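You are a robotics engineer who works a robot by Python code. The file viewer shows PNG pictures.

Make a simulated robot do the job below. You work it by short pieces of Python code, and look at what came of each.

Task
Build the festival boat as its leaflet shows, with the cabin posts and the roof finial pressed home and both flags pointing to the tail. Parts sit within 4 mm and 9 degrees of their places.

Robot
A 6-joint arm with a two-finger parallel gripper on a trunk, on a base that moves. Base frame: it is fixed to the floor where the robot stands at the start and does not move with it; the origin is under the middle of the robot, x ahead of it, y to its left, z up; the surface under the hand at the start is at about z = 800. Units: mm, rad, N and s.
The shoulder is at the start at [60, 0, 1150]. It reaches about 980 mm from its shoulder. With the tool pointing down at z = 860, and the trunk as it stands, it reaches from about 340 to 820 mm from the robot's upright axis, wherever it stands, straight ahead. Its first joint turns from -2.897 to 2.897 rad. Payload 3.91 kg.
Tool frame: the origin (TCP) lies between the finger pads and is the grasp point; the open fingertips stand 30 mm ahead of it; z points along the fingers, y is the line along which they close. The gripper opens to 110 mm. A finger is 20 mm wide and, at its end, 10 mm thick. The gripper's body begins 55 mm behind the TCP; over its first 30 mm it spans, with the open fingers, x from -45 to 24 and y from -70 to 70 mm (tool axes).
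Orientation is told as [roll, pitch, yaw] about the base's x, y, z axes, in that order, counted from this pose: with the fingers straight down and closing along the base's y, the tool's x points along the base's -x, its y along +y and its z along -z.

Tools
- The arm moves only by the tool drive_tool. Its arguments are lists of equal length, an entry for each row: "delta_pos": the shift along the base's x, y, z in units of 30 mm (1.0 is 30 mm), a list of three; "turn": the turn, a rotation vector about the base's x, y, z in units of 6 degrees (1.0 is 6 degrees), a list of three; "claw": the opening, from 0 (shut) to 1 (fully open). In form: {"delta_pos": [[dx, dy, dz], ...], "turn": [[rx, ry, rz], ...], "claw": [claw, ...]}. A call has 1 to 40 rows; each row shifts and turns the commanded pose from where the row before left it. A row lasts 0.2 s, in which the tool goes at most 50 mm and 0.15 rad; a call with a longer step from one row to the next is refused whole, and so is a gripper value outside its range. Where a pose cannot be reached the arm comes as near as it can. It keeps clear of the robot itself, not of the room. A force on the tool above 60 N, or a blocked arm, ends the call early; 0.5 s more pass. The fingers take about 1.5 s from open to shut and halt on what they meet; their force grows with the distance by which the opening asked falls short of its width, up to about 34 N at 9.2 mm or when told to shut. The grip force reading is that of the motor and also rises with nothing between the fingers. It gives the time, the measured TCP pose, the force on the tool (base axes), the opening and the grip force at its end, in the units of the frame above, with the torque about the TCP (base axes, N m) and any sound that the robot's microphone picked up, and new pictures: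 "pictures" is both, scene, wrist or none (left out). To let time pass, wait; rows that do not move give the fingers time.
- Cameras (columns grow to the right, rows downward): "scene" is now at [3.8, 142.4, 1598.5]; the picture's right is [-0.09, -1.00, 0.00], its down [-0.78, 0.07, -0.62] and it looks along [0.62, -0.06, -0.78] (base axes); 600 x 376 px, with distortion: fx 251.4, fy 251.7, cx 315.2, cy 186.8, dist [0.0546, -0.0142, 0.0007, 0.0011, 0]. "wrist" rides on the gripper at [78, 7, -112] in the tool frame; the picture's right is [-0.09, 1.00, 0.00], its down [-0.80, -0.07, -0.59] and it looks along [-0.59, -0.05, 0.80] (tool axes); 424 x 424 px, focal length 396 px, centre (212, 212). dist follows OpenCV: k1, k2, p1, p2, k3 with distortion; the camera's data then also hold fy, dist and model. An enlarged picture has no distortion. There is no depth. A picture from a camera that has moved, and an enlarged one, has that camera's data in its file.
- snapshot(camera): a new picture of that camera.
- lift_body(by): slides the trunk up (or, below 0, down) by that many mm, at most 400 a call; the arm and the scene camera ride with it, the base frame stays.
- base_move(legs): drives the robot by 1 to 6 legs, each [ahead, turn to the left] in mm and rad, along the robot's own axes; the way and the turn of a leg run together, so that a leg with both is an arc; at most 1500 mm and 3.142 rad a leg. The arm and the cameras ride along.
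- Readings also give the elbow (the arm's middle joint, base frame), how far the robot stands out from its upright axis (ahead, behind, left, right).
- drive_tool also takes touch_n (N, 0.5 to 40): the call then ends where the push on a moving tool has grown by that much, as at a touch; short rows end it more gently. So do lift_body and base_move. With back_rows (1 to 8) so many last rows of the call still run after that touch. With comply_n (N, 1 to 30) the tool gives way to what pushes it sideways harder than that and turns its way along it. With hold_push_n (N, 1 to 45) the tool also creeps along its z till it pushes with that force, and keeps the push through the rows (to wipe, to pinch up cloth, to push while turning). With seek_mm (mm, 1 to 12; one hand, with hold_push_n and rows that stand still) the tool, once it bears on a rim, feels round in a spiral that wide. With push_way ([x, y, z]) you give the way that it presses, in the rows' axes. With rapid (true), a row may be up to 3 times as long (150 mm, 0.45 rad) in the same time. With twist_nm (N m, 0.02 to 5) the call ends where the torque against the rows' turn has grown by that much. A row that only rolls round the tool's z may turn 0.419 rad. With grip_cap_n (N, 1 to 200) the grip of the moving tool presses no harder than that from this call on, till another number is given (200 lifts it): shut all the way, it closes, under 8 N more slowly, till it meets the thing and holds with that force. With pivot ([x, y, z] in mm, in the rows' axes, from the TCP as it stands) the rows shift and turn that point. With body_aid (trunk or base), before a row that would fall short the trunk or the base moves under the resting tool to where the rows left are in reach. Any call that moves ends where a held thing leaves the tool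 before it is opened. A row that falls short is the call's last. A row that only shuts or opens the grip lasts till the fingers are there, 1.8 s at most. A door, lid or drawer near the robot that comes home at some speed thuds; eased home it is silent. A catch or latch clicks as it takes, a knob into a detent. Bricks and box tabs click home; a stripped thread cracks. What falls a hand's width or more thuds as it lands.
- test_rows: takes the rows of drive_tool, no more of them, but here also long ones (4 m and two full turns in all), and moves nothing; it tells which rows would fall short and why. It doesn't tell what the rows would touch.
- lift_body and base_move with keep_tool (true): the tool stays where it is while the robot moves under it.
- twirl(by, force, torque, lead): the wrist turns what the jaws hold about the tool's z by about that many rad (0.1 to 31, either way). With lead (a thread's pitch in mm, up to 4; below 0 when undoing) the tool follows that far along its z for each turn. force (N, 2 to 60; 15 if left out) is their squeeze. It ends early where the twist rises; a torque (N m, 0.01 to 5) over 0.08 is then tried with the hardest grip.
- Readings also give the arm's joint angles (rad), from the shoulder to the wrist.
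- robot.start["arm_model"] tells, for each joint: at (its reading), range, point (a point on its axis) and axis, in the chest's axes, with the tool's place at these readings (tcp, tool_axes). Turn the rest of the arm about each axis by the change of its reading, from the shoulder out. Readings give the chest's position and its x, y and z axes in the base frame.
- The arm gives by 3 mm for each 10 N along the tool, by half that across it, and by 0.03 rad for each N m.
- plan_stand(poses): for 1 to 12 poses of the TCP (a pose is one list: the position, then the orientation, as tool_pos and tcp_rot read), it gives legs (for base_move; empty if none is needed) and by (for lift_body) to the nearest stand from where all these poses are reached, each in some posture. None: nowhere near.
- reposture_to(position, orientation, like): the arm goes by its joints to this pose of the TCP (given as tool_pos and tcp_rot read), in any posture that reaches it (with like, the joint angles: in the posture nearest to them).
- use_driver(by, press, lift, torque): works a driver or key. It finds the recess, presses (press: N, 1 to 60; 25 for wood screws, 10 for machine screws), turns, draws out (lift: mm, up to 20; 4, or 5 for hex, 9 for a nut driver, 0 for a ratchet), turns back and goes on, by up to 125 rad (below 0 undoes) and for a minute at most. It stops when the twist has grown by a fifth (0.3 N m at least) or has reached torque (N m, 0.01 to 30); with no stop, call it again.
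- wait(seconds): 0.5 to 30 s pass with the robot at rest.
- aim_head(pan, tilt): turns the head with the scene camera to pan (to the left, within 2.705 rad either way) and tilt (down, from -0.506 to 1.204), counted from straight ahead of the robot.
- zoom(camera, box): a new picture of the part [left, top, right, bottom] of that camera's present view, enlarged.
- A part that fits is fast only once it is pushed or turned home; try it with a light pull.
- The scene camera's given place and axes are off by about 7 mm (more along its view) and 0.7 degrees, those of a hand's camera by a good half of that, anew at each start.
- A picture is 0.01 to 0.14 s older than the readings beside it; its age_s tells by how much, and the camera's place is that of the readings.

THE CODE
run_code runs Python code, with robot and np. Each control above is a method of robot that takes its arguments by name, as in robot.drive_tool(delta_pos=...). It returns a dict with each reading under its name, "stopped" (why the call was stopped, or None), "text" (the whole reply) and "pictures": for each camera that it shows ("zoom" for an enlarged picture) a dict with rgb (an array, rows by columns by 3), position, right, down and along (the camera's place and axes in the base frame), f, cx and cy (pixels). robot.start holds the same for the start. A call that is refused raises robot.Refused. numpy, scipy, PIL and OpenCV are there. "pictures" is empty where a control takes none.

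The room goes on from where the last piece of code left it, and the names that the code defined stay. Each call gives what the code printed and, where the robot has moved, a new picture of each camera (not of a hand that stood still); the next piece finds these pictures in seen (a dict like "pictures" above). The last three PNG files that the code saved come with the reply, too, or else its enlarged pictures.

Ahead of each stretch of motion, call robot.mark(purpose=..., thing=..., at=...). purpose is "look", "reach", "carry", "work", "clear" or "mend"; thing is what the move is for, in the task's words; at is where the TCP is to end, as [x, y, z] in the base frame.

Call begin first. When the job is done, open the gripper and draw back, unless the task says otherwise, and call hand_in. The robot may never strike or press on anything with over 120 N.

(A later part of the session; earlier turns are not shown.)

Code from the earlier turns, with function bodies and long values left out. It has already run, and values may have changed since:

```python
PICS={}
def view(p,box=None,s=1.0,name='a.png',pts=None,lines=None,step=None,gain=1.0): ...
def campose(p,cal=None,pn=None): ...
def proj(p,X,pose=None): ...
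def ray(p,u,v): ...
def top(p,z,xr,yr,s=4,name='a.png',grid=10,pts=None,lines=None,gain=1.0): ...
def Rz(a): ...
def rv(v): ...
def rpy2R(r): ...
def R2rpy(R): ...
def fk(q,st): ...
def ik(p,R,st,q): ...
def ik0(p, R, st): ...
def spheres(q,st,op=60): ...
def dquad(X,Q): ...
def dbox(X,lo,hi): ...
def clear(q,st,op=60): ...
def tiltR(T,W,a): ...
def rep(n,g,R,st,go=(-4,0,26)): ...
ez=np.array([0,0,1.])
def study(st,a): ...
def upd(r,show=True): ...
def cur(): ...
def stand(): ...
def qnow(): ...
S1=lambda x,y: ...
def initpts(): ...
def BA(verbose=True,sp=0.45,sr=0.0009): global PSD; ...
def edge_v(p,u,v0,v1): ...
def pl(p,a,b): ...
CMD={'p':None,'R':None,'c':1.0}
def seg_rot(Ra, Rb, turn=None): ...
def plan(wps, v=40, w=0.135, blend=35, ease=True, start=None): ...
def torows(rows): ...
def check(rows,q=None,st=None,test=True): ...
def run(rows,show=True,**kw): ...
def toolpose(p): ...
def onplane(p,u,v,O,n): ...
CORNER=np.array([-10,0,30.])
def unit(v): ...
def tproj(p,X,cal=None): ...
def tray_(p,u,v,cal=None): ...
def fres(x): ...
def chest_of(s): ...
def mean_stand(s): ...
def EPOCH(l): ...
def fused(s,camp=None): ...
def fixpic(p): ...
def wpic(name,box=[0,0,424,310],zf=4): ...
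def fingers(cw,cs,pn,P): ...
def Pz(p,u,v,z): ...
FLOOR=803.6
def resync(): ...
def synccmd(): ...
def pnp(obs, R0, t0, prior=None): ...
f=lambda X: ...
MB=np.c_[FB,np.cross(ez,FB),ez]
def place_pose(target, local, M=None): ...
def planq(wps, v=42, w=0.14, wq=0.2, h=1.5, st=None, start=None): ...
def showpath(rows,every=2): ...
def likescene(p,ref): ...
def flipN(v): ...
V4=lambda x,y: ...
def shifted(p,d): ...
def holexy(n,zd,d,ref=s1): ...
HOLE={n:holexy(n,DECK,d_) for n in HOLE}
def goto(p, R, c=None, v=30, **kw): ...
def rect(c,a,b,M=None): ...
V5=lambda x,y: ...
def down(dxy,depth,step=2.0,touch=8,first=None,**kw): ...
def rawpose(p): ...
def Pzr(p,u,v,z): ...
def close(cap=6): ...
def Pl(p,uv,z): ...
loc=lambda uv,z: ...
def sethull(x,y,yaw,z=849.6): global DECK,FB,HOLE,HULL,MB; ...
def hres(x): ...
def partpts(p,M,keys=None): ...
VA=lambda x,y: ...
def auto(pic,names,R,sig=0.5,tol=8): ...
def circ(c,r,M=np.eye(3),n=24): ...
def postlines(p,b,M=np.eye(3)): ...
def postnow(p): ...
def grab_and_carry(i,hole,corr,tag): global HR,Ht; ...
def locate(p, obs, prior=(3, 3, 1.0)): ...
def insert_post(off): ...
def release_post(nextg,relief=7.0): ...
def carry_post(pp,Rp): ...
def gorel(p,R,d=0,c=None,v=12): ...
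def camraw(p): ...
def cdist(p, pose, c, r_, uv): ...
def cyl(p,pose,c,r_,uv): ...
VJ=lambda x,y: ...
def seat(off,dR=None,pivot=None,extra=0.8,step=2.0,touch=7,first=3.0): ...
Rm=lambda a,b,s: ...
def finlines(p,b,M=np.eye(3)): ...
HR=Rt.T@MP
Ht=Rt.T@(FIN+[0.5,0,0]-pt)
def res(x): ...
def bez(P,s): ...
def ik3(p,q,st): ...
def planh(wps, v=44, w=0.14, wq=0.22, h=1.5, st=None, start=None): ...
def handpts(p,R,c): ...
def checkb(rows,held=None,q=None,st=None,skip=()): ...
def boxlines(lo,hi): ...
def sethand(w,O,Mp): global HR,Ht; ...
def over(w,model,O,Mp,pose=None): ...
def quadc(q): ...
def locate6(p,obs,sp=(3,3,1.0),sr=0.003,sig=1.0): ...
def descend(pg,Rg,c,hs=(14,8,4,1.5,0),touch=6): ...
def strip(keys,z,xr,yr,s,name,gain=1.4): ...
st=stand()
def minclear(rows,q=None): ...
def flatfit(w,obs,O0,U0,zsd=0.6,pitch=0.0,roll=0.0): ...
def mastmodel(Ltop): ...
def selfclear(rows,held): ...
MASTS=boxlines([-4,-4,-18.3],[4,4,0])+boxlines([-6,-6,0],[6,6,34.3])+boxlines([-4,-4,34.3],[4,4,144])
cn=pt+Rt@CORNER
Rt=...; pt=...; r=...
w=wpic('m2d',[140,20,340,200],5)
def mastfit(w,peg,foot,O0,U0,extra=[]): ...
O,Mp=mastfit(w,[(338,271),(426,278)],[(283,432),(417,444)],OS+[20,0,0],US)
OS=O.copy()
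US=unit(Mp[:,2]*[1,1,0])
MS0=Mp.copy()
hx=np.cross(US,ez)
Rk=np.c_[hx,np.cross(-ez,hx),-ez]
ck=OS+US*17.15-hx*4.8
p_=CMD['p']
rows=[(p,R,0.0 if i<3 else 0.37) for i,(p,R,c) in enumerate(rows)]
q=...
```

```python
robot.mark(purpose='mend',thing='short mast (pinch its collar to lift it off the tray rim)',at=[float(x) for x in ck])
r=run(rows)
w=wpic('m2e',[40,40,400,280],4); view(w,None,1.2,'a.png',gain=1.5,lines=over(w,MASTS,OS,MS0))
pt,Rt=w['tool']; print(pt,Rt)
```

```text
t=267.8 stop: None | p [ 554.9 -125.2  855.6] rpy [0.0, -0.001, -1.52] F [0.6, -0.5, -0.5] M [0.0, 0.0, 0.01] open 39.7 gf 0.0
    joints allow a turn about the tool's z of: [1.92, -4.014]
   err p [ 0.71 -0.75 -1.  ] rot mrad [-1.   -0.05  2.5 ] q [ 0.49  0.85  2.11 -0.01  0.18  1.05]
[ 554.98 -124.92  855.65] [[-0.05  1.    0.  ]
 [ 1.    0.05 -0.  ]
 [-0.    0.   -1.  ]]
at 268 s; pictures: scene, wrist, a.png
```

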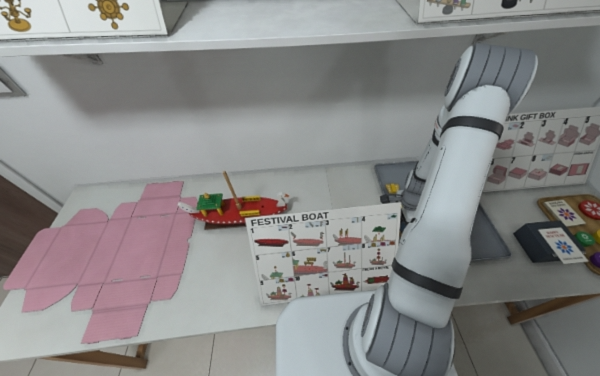

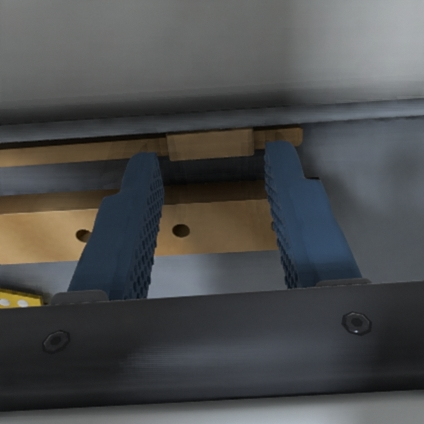

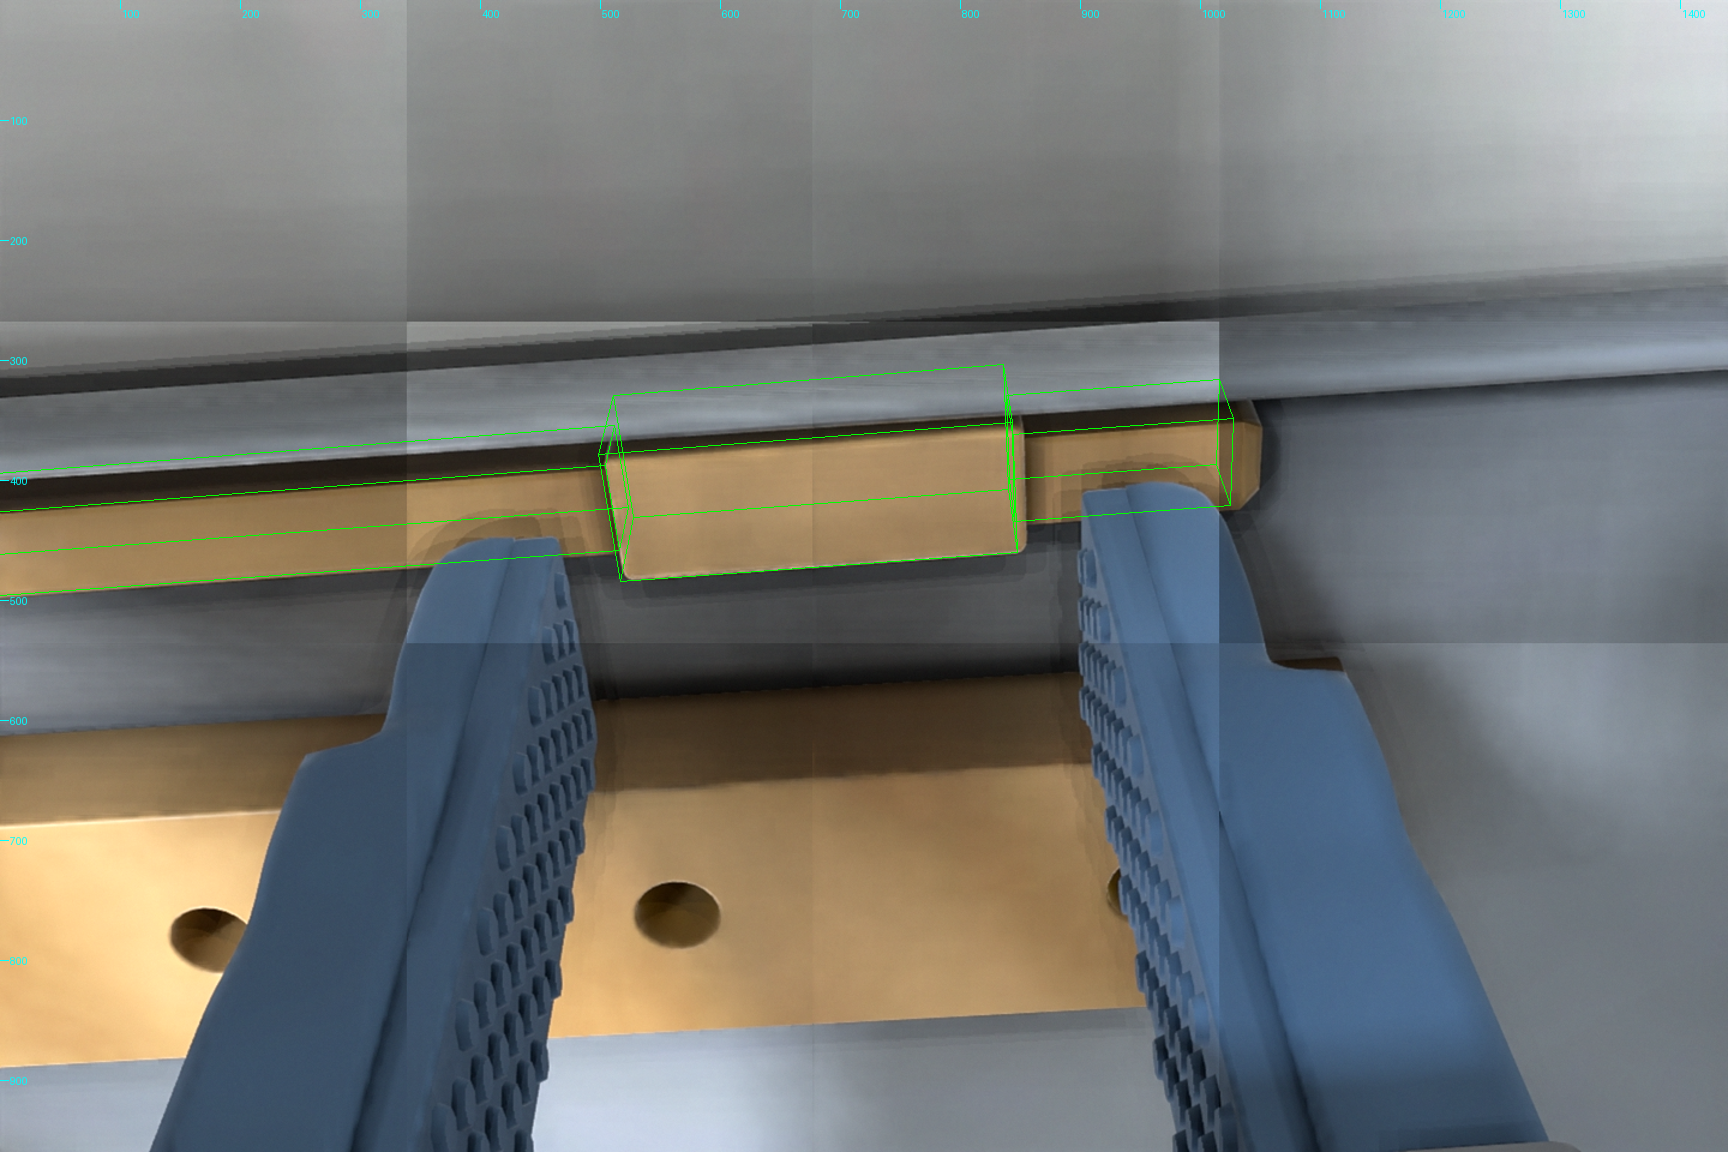

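```python
r=down([-0.2,0.2],14.5,step=1.6,touch=2.5,first=4)
pt,Rt=fused(r); print('tip z',pt[2]-30)
if pt[2]-30<814.4:
    p_,R_=CMD['p']-[0,0,0.4],CMD['R']
    r=run([(p_,R_,0.0),(p_,R_,0.0)],grip_cap_n=12)
w=wpic('m2f',[100,80,330,220],5); view(w,None,1.4,'a.png',gain=1.5)
```

```text
t=269.9 stop: stopped in row 8: the force on the tool changed by as much as was asked; the commanded pose now lies on the row's line, as far along as the tool got | p [ 554.6 -124.9  843.9] rpy [0.0, 0.001, -1.522] F [0.4, 0.0, 1.1] M [0.01, -0.03, -0.03] open 39.7 gf 0.1
    joints allow a turn about the tool's z of: [1.92, -4.014] / stopped in row 8: the force on the tool changed by as much as was asked; the commanded pose now lies on the row's line, as far along as the tool got
   err p [ 0.61 -0.65  1.8 ] rot mrad [1.   0.05 0.5 ] q [ 0.49  0.88  2.1  -0.    0.16  1.05]
   moved [  0.17   0.66 -11.36]
tip z 814.226194848567
t=271.2 stop: None | p [ 554.8 -124.9  843.9] rpy [0.0, 0.001, -1.522] F [0.5, 0.8, 0.2] M [0.0, 0.0, 0.03] open 34.4 gf 10.6
    joints allow a turn about the tool's z of: [1.92, -4.014]
   err p [ 0.81 -0.65 -0.94] rot mrad [1.   0.05 0.5 ] q [ 0.49  0.88  2.1  -0.    0.16  1.05]
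at 271 s; pictures: scene, wrist, a.png
```

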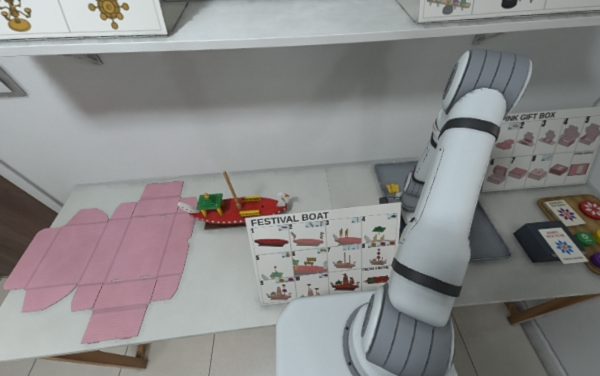

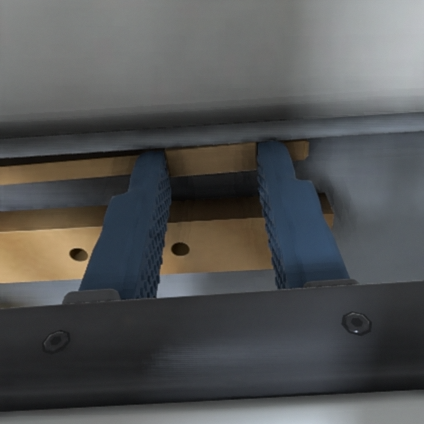

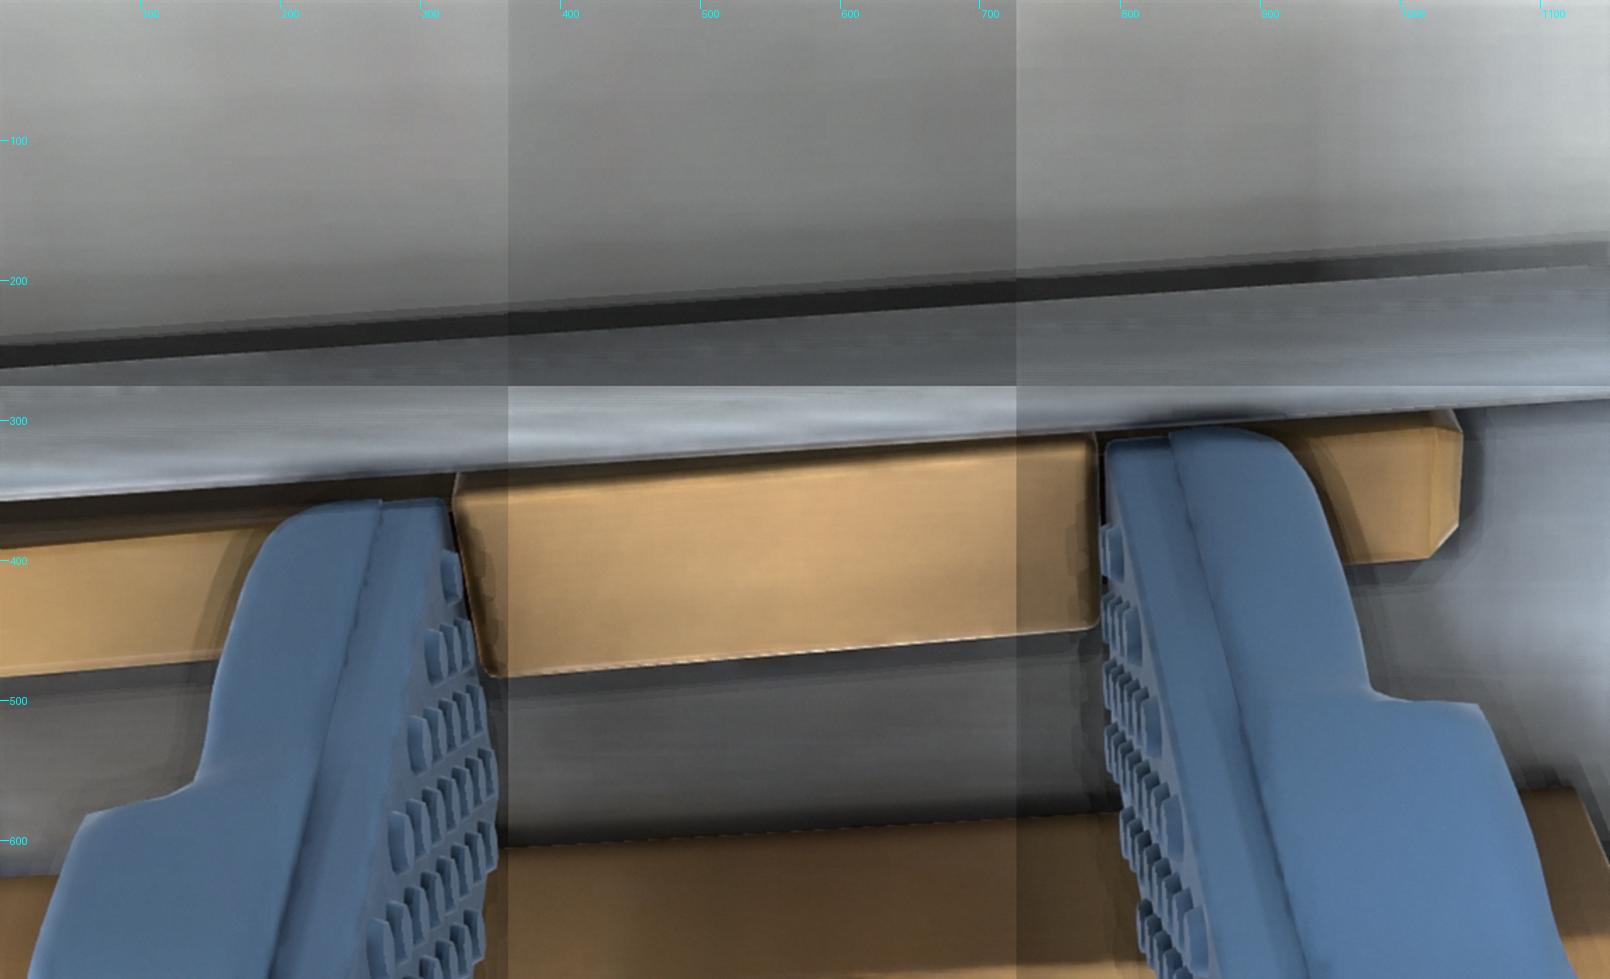

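```python
resync(); p_=CMD['p']; R_=CMD['R']
p1=np.array([638.0,-140.6,p_[2]]); R1=rv([0,0,-0.0255])@R_
robot.mark(purpose='carry',thing='short mast (to a spot with room for the fingers)',at=[float(x) for x in p1])
rows=planh([('l',p_+[1,-2.5,2],None,0.0,None,None,4),('b',[p_+[3,-5,10],p1+[-45,7,9.5],p1+[-2,0,12],p1+[0,0,2.5]],R1,0.0)],v=14,h=1.0)
for p,R,c in rows: print(p.round(1),end=' ')
check(rows); r=run(rows)
if not r['stopped']:
    r=down([0,0],4.0,step=1.0,touch=2.5,first=1.2)
w=wpic('m2g',[0,40,424,280],4); view(w,None,1.0,'a.png',gain=1.3); print(w['tool'][0])
```

```text
[ 555.5 -125.4  845.2] [ 560.9 -128.2  849.4] [ 572.7 -130.6  852.1] [ 585.  -132.6  853.2] [ 597.3 -134.5  853.6] [ 609.7 -136.4  853.5] [ 622.  -138.3  852.7] [ 633.6 -140.   849.8] [ 638.  -140.6  846.7] rows 9 end q [0.45 0.95 1.84 0.   0.35 1.12] lim 0.47 dq 0.04 err 0.0 minbend 0.16 {'leaf': 52}
  test: every row is in reach
t=273.5 stop: None | p [ 636.1 -141.3  848.6] rpy [-0.012, 0.0, -1.551] F [-3.7, 0.2, 6.9] M [-0.06, 0.35, -0.03] open 34.4 gf 9.7
    joints allow a turn about the tool's z of: [1.92, -4.014]
   err p [-1.9  -0.7   1.87] rot mrad [-0.62 11.85 -4.58] q [ 0.45  0.95  1.83 -0.02  0.37  1.14]
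t=274.4 stop: stopped in row 2: the force on the tool changed by as much as was asked; the commanded pose now lies on the row's line, as far along as the tool got | p [ 637.3 -142.   849.2] rpy [-0.006, -0.003, -1.553] F [0.1, 0.5, -0.1] M [0.01, 0.0, -0.02] open 34.4 gf 9.7
    joints allow a turn about the tool's z of: [1.92, -4.014] / stopped in row 2: the force on the tool changed by as much as was asked; the commanded pose now lies on the row's line, as far along as the tool got
   err p [-0.7  -1.4   6.47] rot mrad [-3.48  5.79 -6.59] q [ 0.45  0.95  1.84 -0.01  0.36  1.14]
   moved [ 0.17  0.07 -0.15]
[ 636.68 -141.2   848.84]
at 274 s; pictures: scene, wrist, a.png
```

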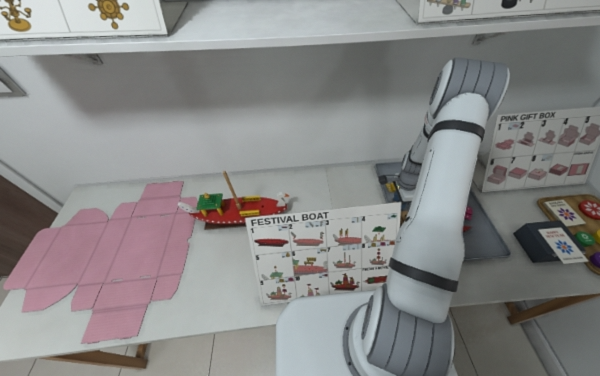

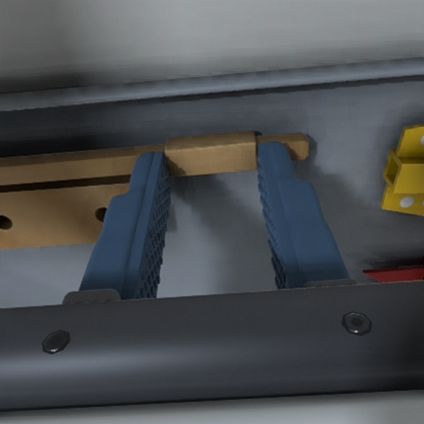

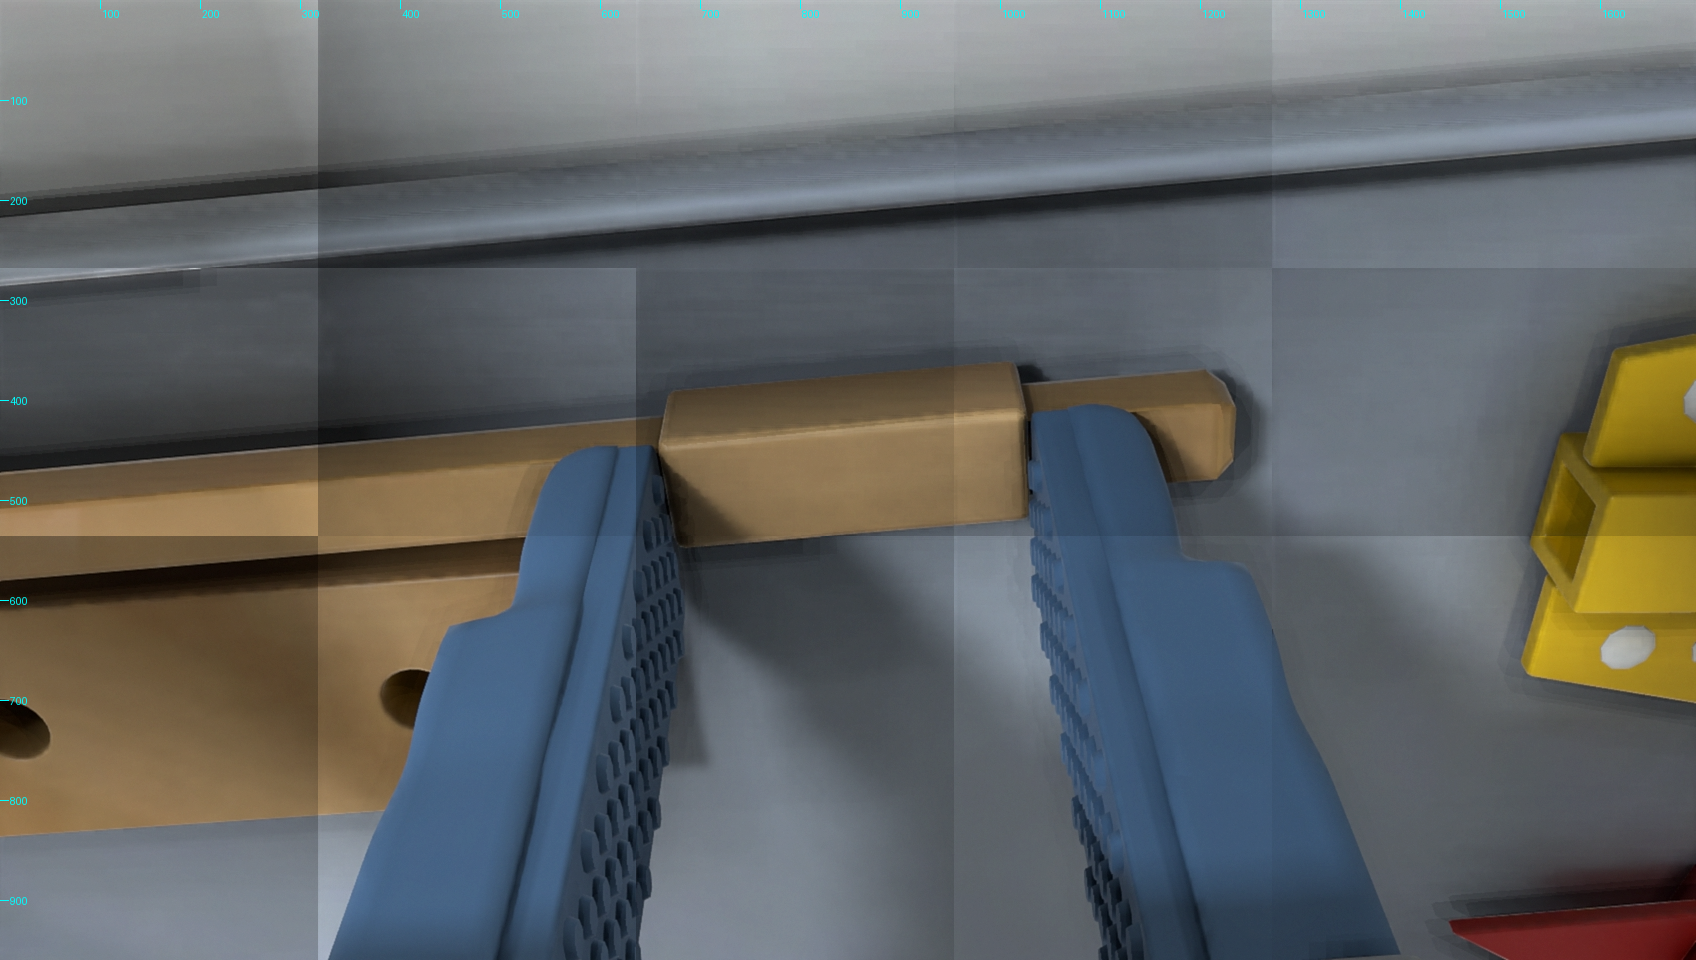

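```python
resync(); p_=CMD['p']; R_=CMD['R']
r=run([(p_+[3,0.3,1],R_,0.0),(p_+[8,0.8,0.5],R_,0.0),(p_+[9,1,-1],R_,0.0),(p_+[9,1,-2.5],R_,0.0),(p_+[9,1,-4],R_,0.0),(p_+[9,1,-5],R_,0.0),(p_+[9,1,-6],R_,0.0)],touch_n=2.5)
pt,Rt=fused(r); print(pt)
w=wpic('m2h',[0,40,424,280],4); view(w,None,1.0,'a.png',gain=1.3); print(w['tool'][0])
```

```text
t=276.6 stop: stopped in row 7: the force on the tool changed by as much as was asked; the commanded pose now lies on the row's line, as far along as the tool got | p [ 646.8 -140.1  843.4] rpy [-0.005, -0.002, -1.553] F [0.7, -0.7, 0.9] M [0.02, -0.04, -0.01] open 34.4 gf 9.9
    joints allow a turn about the tool's z of: [1.745, -4.014] / stopped in row 7: the force on the tool changed by as much as was asked; the commanded pose now lies on the row's line, as far along as the tool got
   err p [0.99 0.01 0.37] rot mrad [-0.03 -2.13 -0.2 ] q [ 0.44  0.97  1.8  -0.01  0.38  1.14]
[ 647.44 -140.28  843.93]
[ 647.33 -140.07  843.95]
at 277 s; pictures: scene, wrist, a.png
```

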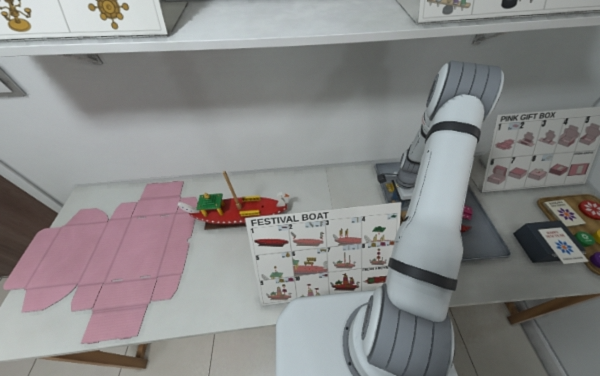

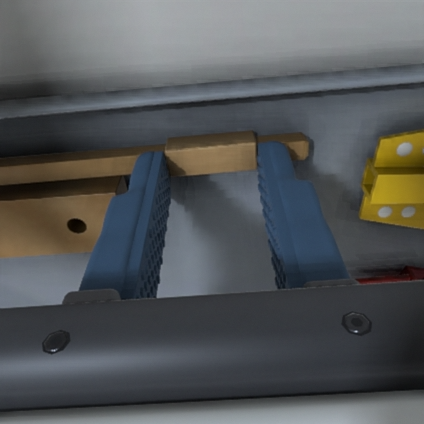

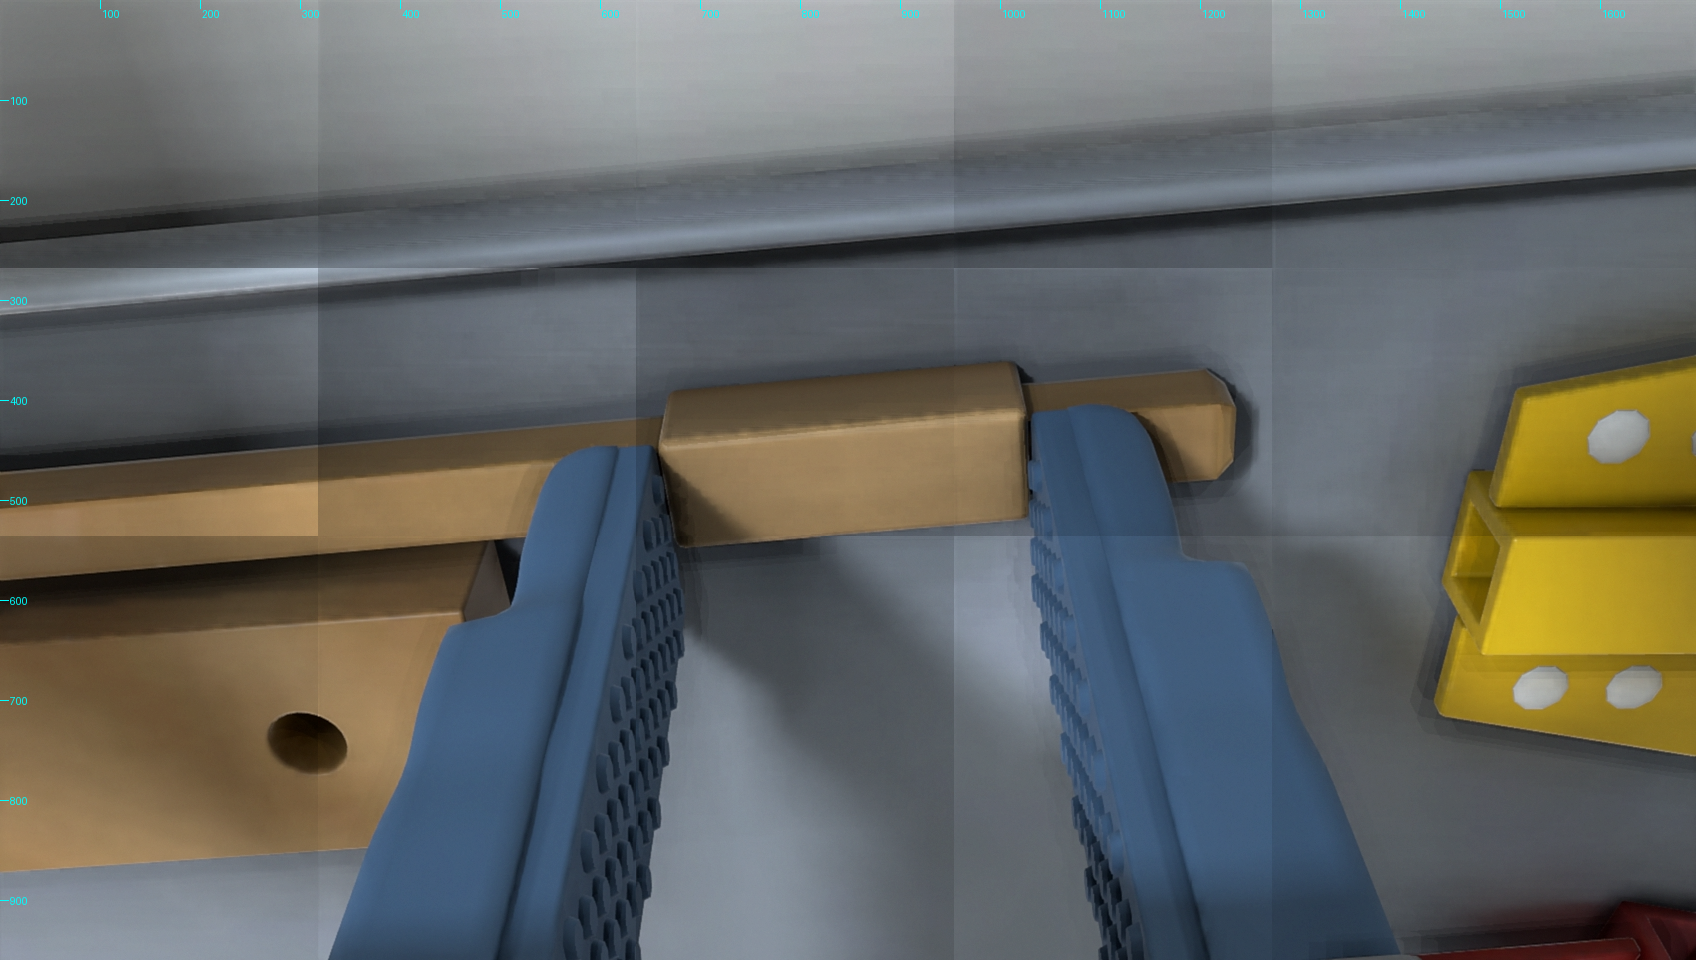

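```python
US=unit(np.array([-1,-0.018,0])); OS=np.array([664.5,-134.6,FLOOR+6.6]); MS0=rv(np.cross(ez,US)*0.018)@np.c_[np.cross(ez,US),ez,US]
Rg=tiltR(ez,US,55); tb=OS+US*22; tb[2]=FLOOR+1.2; pg=tb-Rg@CORNER
resync(); p_=CMD['p']; R_=CMD['R']; c=0.365
rel=[(p_+[0,0,0.3],R_,c)]
rows=planh([('l',p_+[0,0,12],None,c,None,None,14),('h',[p_+[-3,-3,35],pg+[3,-3,50],pg+[0,0,22]],Rg,c,(0.05,0.95))],w=0.14,v=25,start=(rel[0][0],R_,c,qnow()))
rows=[(p,R,c if i<4 else 0.16) for i,(p,R,_) in enumerate(rows)]
check(rows); checkb(rows)
print([int(min((p+R@[x,y*(c*55+15),30])[2] for x in(-10,10) for y in(-1,1))) for p,R,c in rows])
if min(minclear(rows).values())>22:
    robot.mark(purpose='clear',thing='short mast',at=[float(x) for x in p_+[0,0,12]])
    run(rel,show=False,grip_cap_n=200)
    robot.mark(purpose='reach',thing='short mast',at=[float(x) for x in pg])
    r=run(rows)
    w=wpic('m2i',[110,40,320,300],5); view(w,None,1.2,'a.png',gain=1.4,lines=over(w,MASTS,OS,MS0))
```

```text
rows 17 end q [ 0.66  1.08  2.21  2.54  1.08 -0.1 ] lim 0.32 dq 0.22 err 0.0 minbend 0.38 {'leaf': 31}
  test: every row is in reach
  near: {'table': (14, 0), 'rack': (11, 0)}
[818, 828, 832, 835, 837, 838, 840, 841, 841, 842, 842, 841, 840, 837, 834, 830, 826]
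t=280.9 stop: None | p [ 623.1 -135.5  853.2] rpy [0.012, 0.959, -3.111] F [-0.1, 0.6, -0.3] M [0.0, 0.0, 0.0] open 17.4 gf 0.0
    joints allow a turn about the tool's z of: [2.967, -2.793]
   err p [-0.57 -0.17  1.  ] rot mrad [-6.91  0.76  2.77] q [ 0.66  1.07  2.22  2.54  1.08 -0.11]
at 281 s; pictures: scene, wrist, a.png
```

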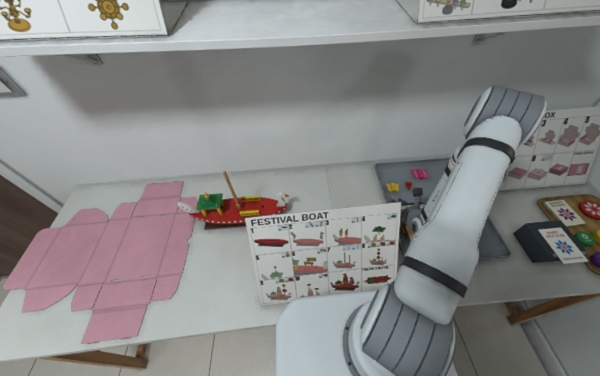

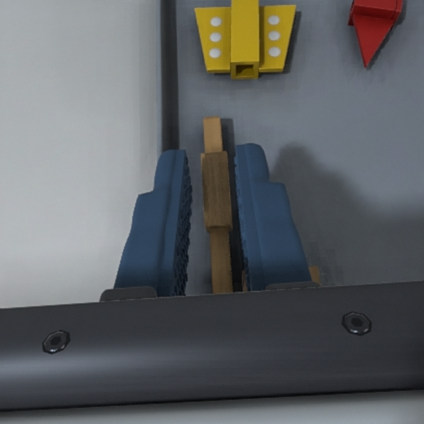

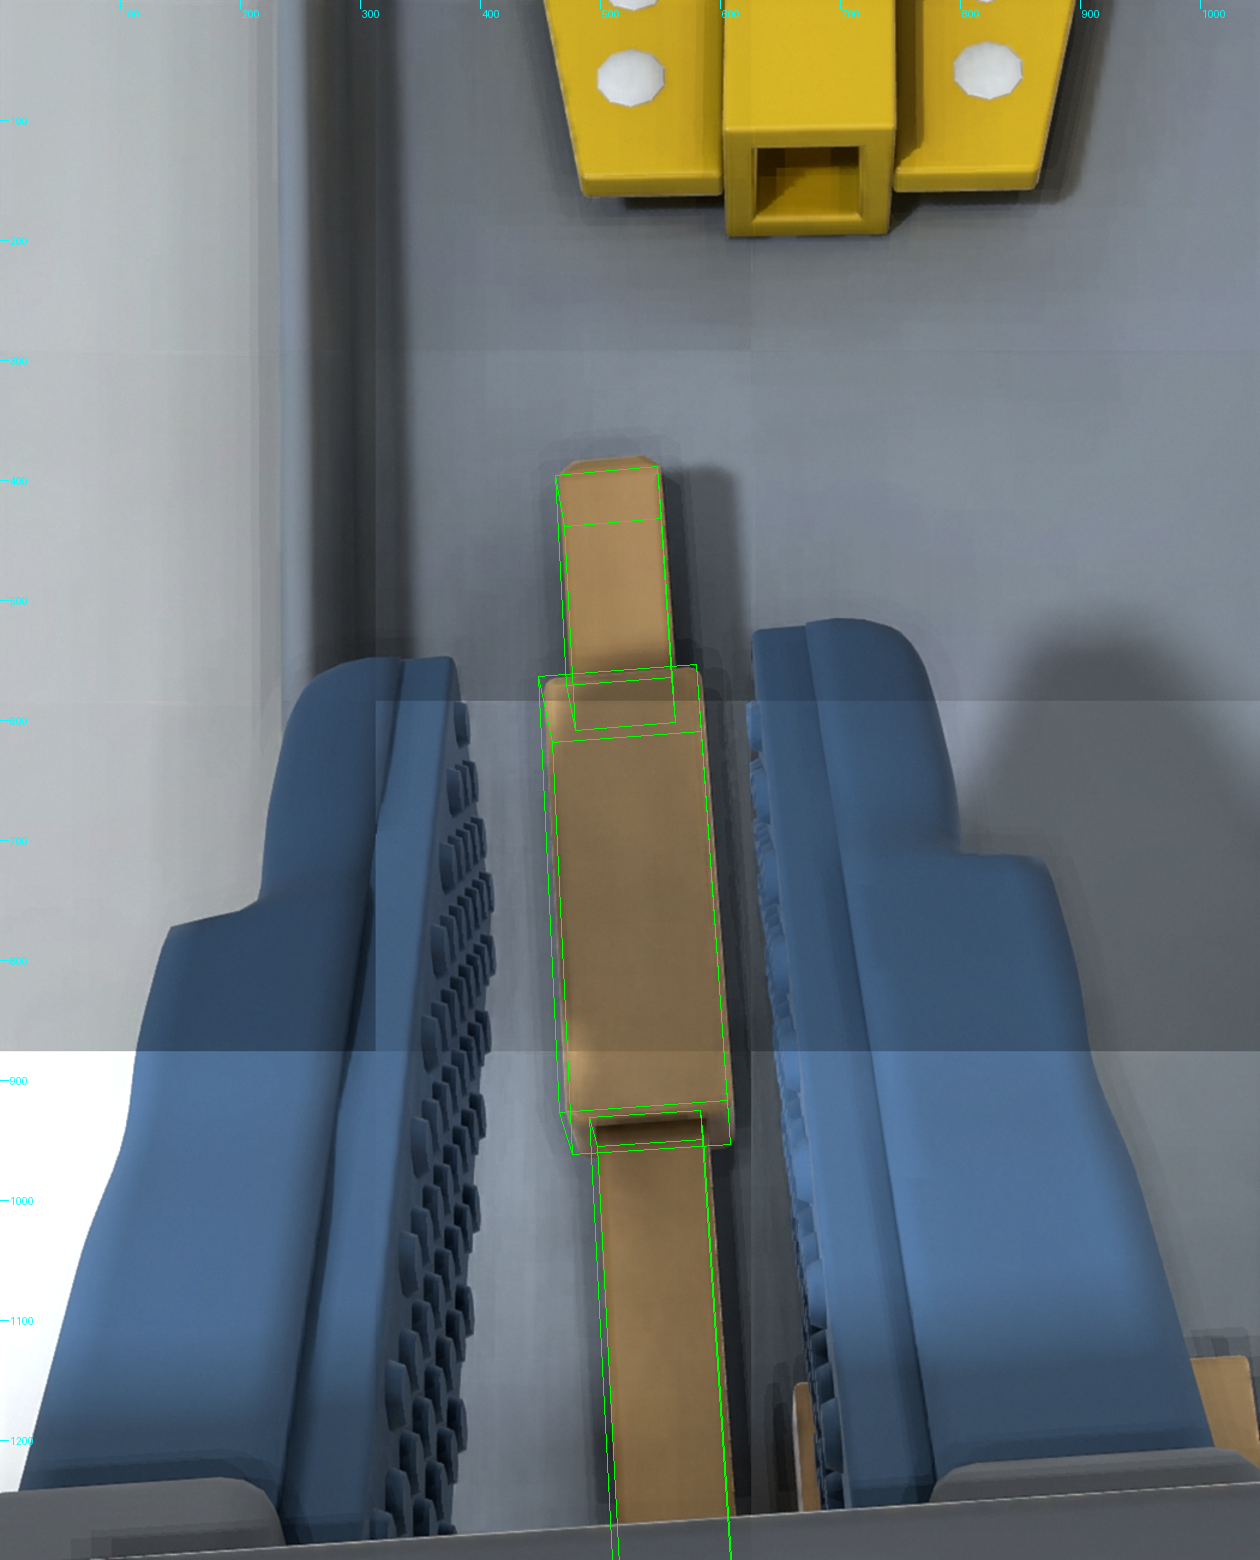

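```python
pg=pg+[0,-0.3,0]
r=descend(pg,Rg,0.16,hs=(16,11,7,4,1.5,0),touch=4)
if not r['stopped']:
    r=close(6)
    w=wpic('m2j',[150,50,280,300],5); view(w,None,1.4,'a.png',gain=1.3)
```

```text
t=282.4 stop: None | p [ 623.8 -135.4  829. ] rpy [-0.001, 0.959, -3.132] F [-0.4, -0.1, 0.8] M [-0.05, -0.03, 0.01] open 17.4 gf 0.1
    joints allow a turn about the tool's z of: [2.967, -2.793]
   err p [-0.78  0.21 -0.73] rot mrad [-6.57  2.6  -4.34] q [ 0.65  1.13  2.18  2.55  1.1  -0.12]
   off [ 0.24  0.48 -0.32]
t=284.3 stop: None | p [ 624.4 -135.5  829.8] rpy [-0.001, 0.959, -3.132] F [0.1, -0.1, 0.6] M [-0.03, 0.02, 0.0] open 10.9 gf 30.5
    mean force: [-0.04, -0.09, -0.21] / joints allow a turn about the tool's z of: [2.967, -2.793]
   err p [-0.18  0.11  0.07] rot mrad [-6.57  2.6  -4.34] q [ 0.65  1.13  2.18  2.55  1.1  -0.12]
at 284 s; pictures: scene, wrist, a.png
```

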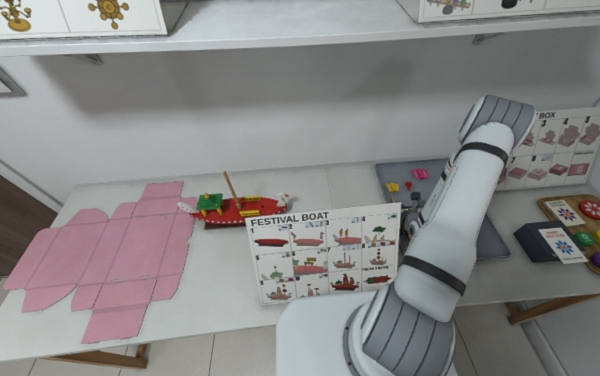

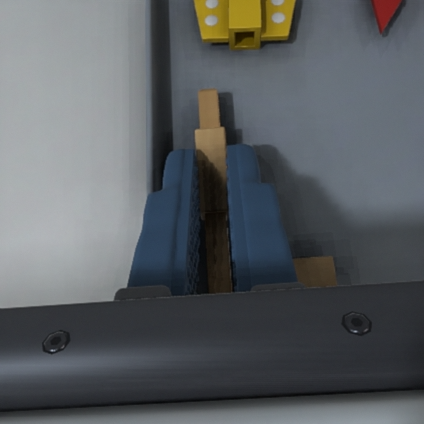

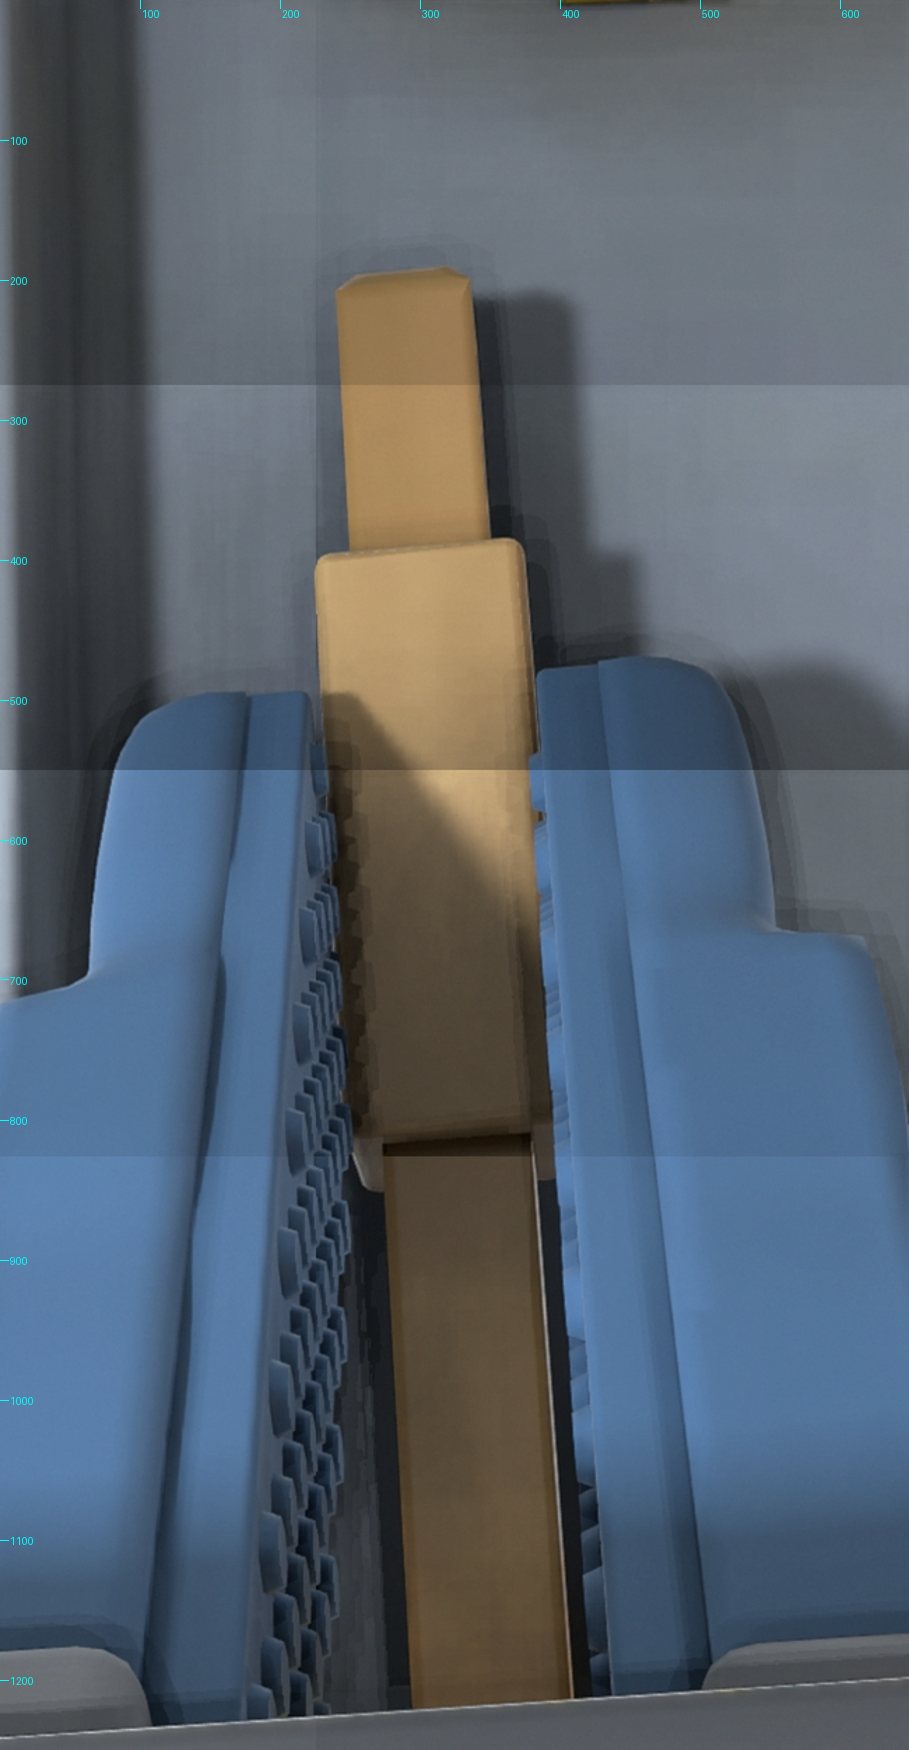

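```python
obs=[((4,4,-18.3),(471,278)),((-4,4,-18.3),(335,290)),((6,6,0),(524,535)),((-6,6,0),(314,553)),((-6,-6,34.3),(362,1194)),((4,4,65.3),(571,1698)),((-4,4,65.7),(412,1708))]
obs=[(X,np.array(uv)/1.4) for X,uv in obs]
O,Mp=flatfit(w,obs,OS,US,zsd=0.3,pitch=0.018); sethand(w,O,Mp)
view(w,None,1.0,'a.png',lines=over(w,MASTS,O,Mp),gain=1.3)
ph,Rh=place_pose(HOLE['hF']+[0,0,28]+np.array([0.2,-0.6,0.0]),[0,0,0],MB)
resync(); p_=CMD['p']
heldM=[(0,0,u) for u in np.linspace(-20,144,17)]
rows=planh([('l',p_+[2,0,32],None,0.0,None,None,20),('h',[p_+[30,-10,150],[680,-40,1000],[680,350,1030],ph+[0,0,70]],Rh,0.0,(0.04,0.9)),('l',ph,Rh,0.0,None,None,25)],w=0.146,wq=0.24)
check(rows); checkb(rows,heldM); selfclear(rows,heldM)
q=qnow()
for i,(p,R,c) in enumerate(rows):
    q=ik(p,R,st,q)[0]
    if i%2==0: print(i,p.round(),R[:,2].round(2),'tip',(p+R@(Ht+HR@[0,0,-20])).round(),'top',(p+R@(Ht+HR@[0,0,144])).round(),{k:int(v) for k,v in clear(q,st,c*110).items() if v<60})
```

```text
flatfit [ 1.07 -0.37 -0.5  -0.59] res px [-0.6  1.6  1.4  1.7 -1.  -2.5 -0.6 -2.3  0.4 -7.7 -0.4  0.9  0.8  6.9]
Ht [ 7.14  0.02 45.71]
[[ 0.    0.81 -0.59]
 [ 1.   -0.    0.  ]
 [-0.   -0.59 -0.81]]
rows 45 end q [-0.43  1.19  1.09  0.26  1.45 -2.81] lim 0.19 dq 0.09 err 0.0 minbend 1.07 {'leaf': 28, 'wall': 22, 'shelf': 30}
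  near: {'head': (31, 44), 'table': (9, 0), 'railF': (23, 44), 'railN': (37, 44), 'main': (20, 41), 'rack': (11, 0), 'part-head': (19, 38), 'part-hull': (8, 44), 'part-table': (10, 0), 'part-railF': (28, 43), 'part-railN': (29, 43), 'part-rack': (7, 0)}
part to own arm 96
0 [ 624. -135.  837.] [ 0.82  0.01 -0.57] tip [ 686. -135.  817.] top [ 522. -137.  814.] {'leaf': 33}
2 [ 630. -135.  879.] [ 0.83  0.02 -0.55] tip [ 692. -133.  861.] top [ 529. -142.  853.] {'leaf': 32}
4 [ 638. -131.  906.] [ 0.86  0.11 -0.49] tip [ 699. -119.  891.] top [ 542. -162.  875.] {'leaf': 45}
6 [ 643. -121.  925.] [ 0.87  0.22 -0.44] tip [703. -98. 913.] top [ 560. -177.  893.] {'leaf': 58}
8 [ 649. -107.  940.] [ 0.86  0.33 -0.39] tip [703. -73. 930.] top [ 583. -183.  911.] {'leaf': 56}
10 [654. -88. 954.] [ 0.82  0.45 -0.35] tip [701. -45. 943.] top [ 608. -180.  931.] {'leaf': 41}
12 [658. -65. 965.] [ 0.75  0.57 -0.33] tip [697. -15. 953.] top [ 636. -167.  952.] {'leaf': 30}
14 [661. -39. 974.] [ 0.67  0.68 -0.31] tip [691.  17. 960.] top [ 662. -144.  973.] {'leaf': 28}
16 [665. -11. 981.] [ 0.55  0.78 -0.3 ] tip [684.  49. 965.] top [ 687. -113.  994.] {'leaf': 32}
18 [667.  19. 988.] [ 0.42  0.86 -0.3 ] tip [676.  80. 968.] top [ 708.  -74. 1015.] {'leaf': 43}
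20 [670.  49. 993.] [ 0.27  0.91 -0.32] tip [668. 109. 969.] top [ 724.  -30. 1035.] {}
22 [672.  81. 997.] [ 0.11  0.93 -0.34] tip [661. 138. 968.] top [ 734.   18. 1053.] {}
24 [ 673.  112. 1001.] [-0.04  0.92 -0.38] tip [655. 165. 967.] top [ 738.   67. 1070.] {}
26 [ 674.  144. 1003.] [-0.2   0.88 -0.42] tip [651. 190. 965.] top [ 736.  116. 1084.] {'shelf': 51}
28 [ 675.  176. 1006.] [-0.33  0.81 -0.48] tip [647. 215. 963.] top [ 729.  163. 1095.] {'shelf': 42}
30 [ 676.  208. 1007.] [-0.45  0.72 -0.53] tip [646. 240. 960.] top [ 718.  207. 1103.] {'wall': 55, 'shelf': 36}
32 [ 676.  239. 1008.] [-0.54  0.6  -0.59] tip [646. 263. 956.] top [ 704.  246. 1109.] {'wall': 38, 'shelf': 32}
34 [ 677.  269. 1007.] [-0.6   0.46 -0.66] tip [647. 287. 953.] top [ 689.  280. 1111.] {'wall': 26, 'shelf': 30}
36 [ 677.  298. 1006.] [-0.63  0.31 -0.71] tip [649. 309. 949.] top [ 675.  308. 1111.] {'wall': 22, 'shelf': 31}
38 [ 676.  324. 1004.] [-0.63  0.15 -0.77] tip [651. 330. 945.] top [ 663.  331. 1108.] {'wall': 22, 'shelf': 35}
40 [675. 358. 995.] [-0.6   0.01 -0.8 ] tip [653. 358. 934.] top [ 654.  358. 1098.] {'wall': 26, 'shelf': 47}
42 [674. 373. 949.] [-0.59 -0.   -0.81] tip [652. 372. 888.] top [ 652.  372. 1052.] {'wall': 28}
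44 [674. 373. 919.] [-0.59 -0.   -0.81] tip [652. 372. 858.] top [ 652.  372. 1022.] {'wall': 28}
at 284 s; pictures: a.png
```

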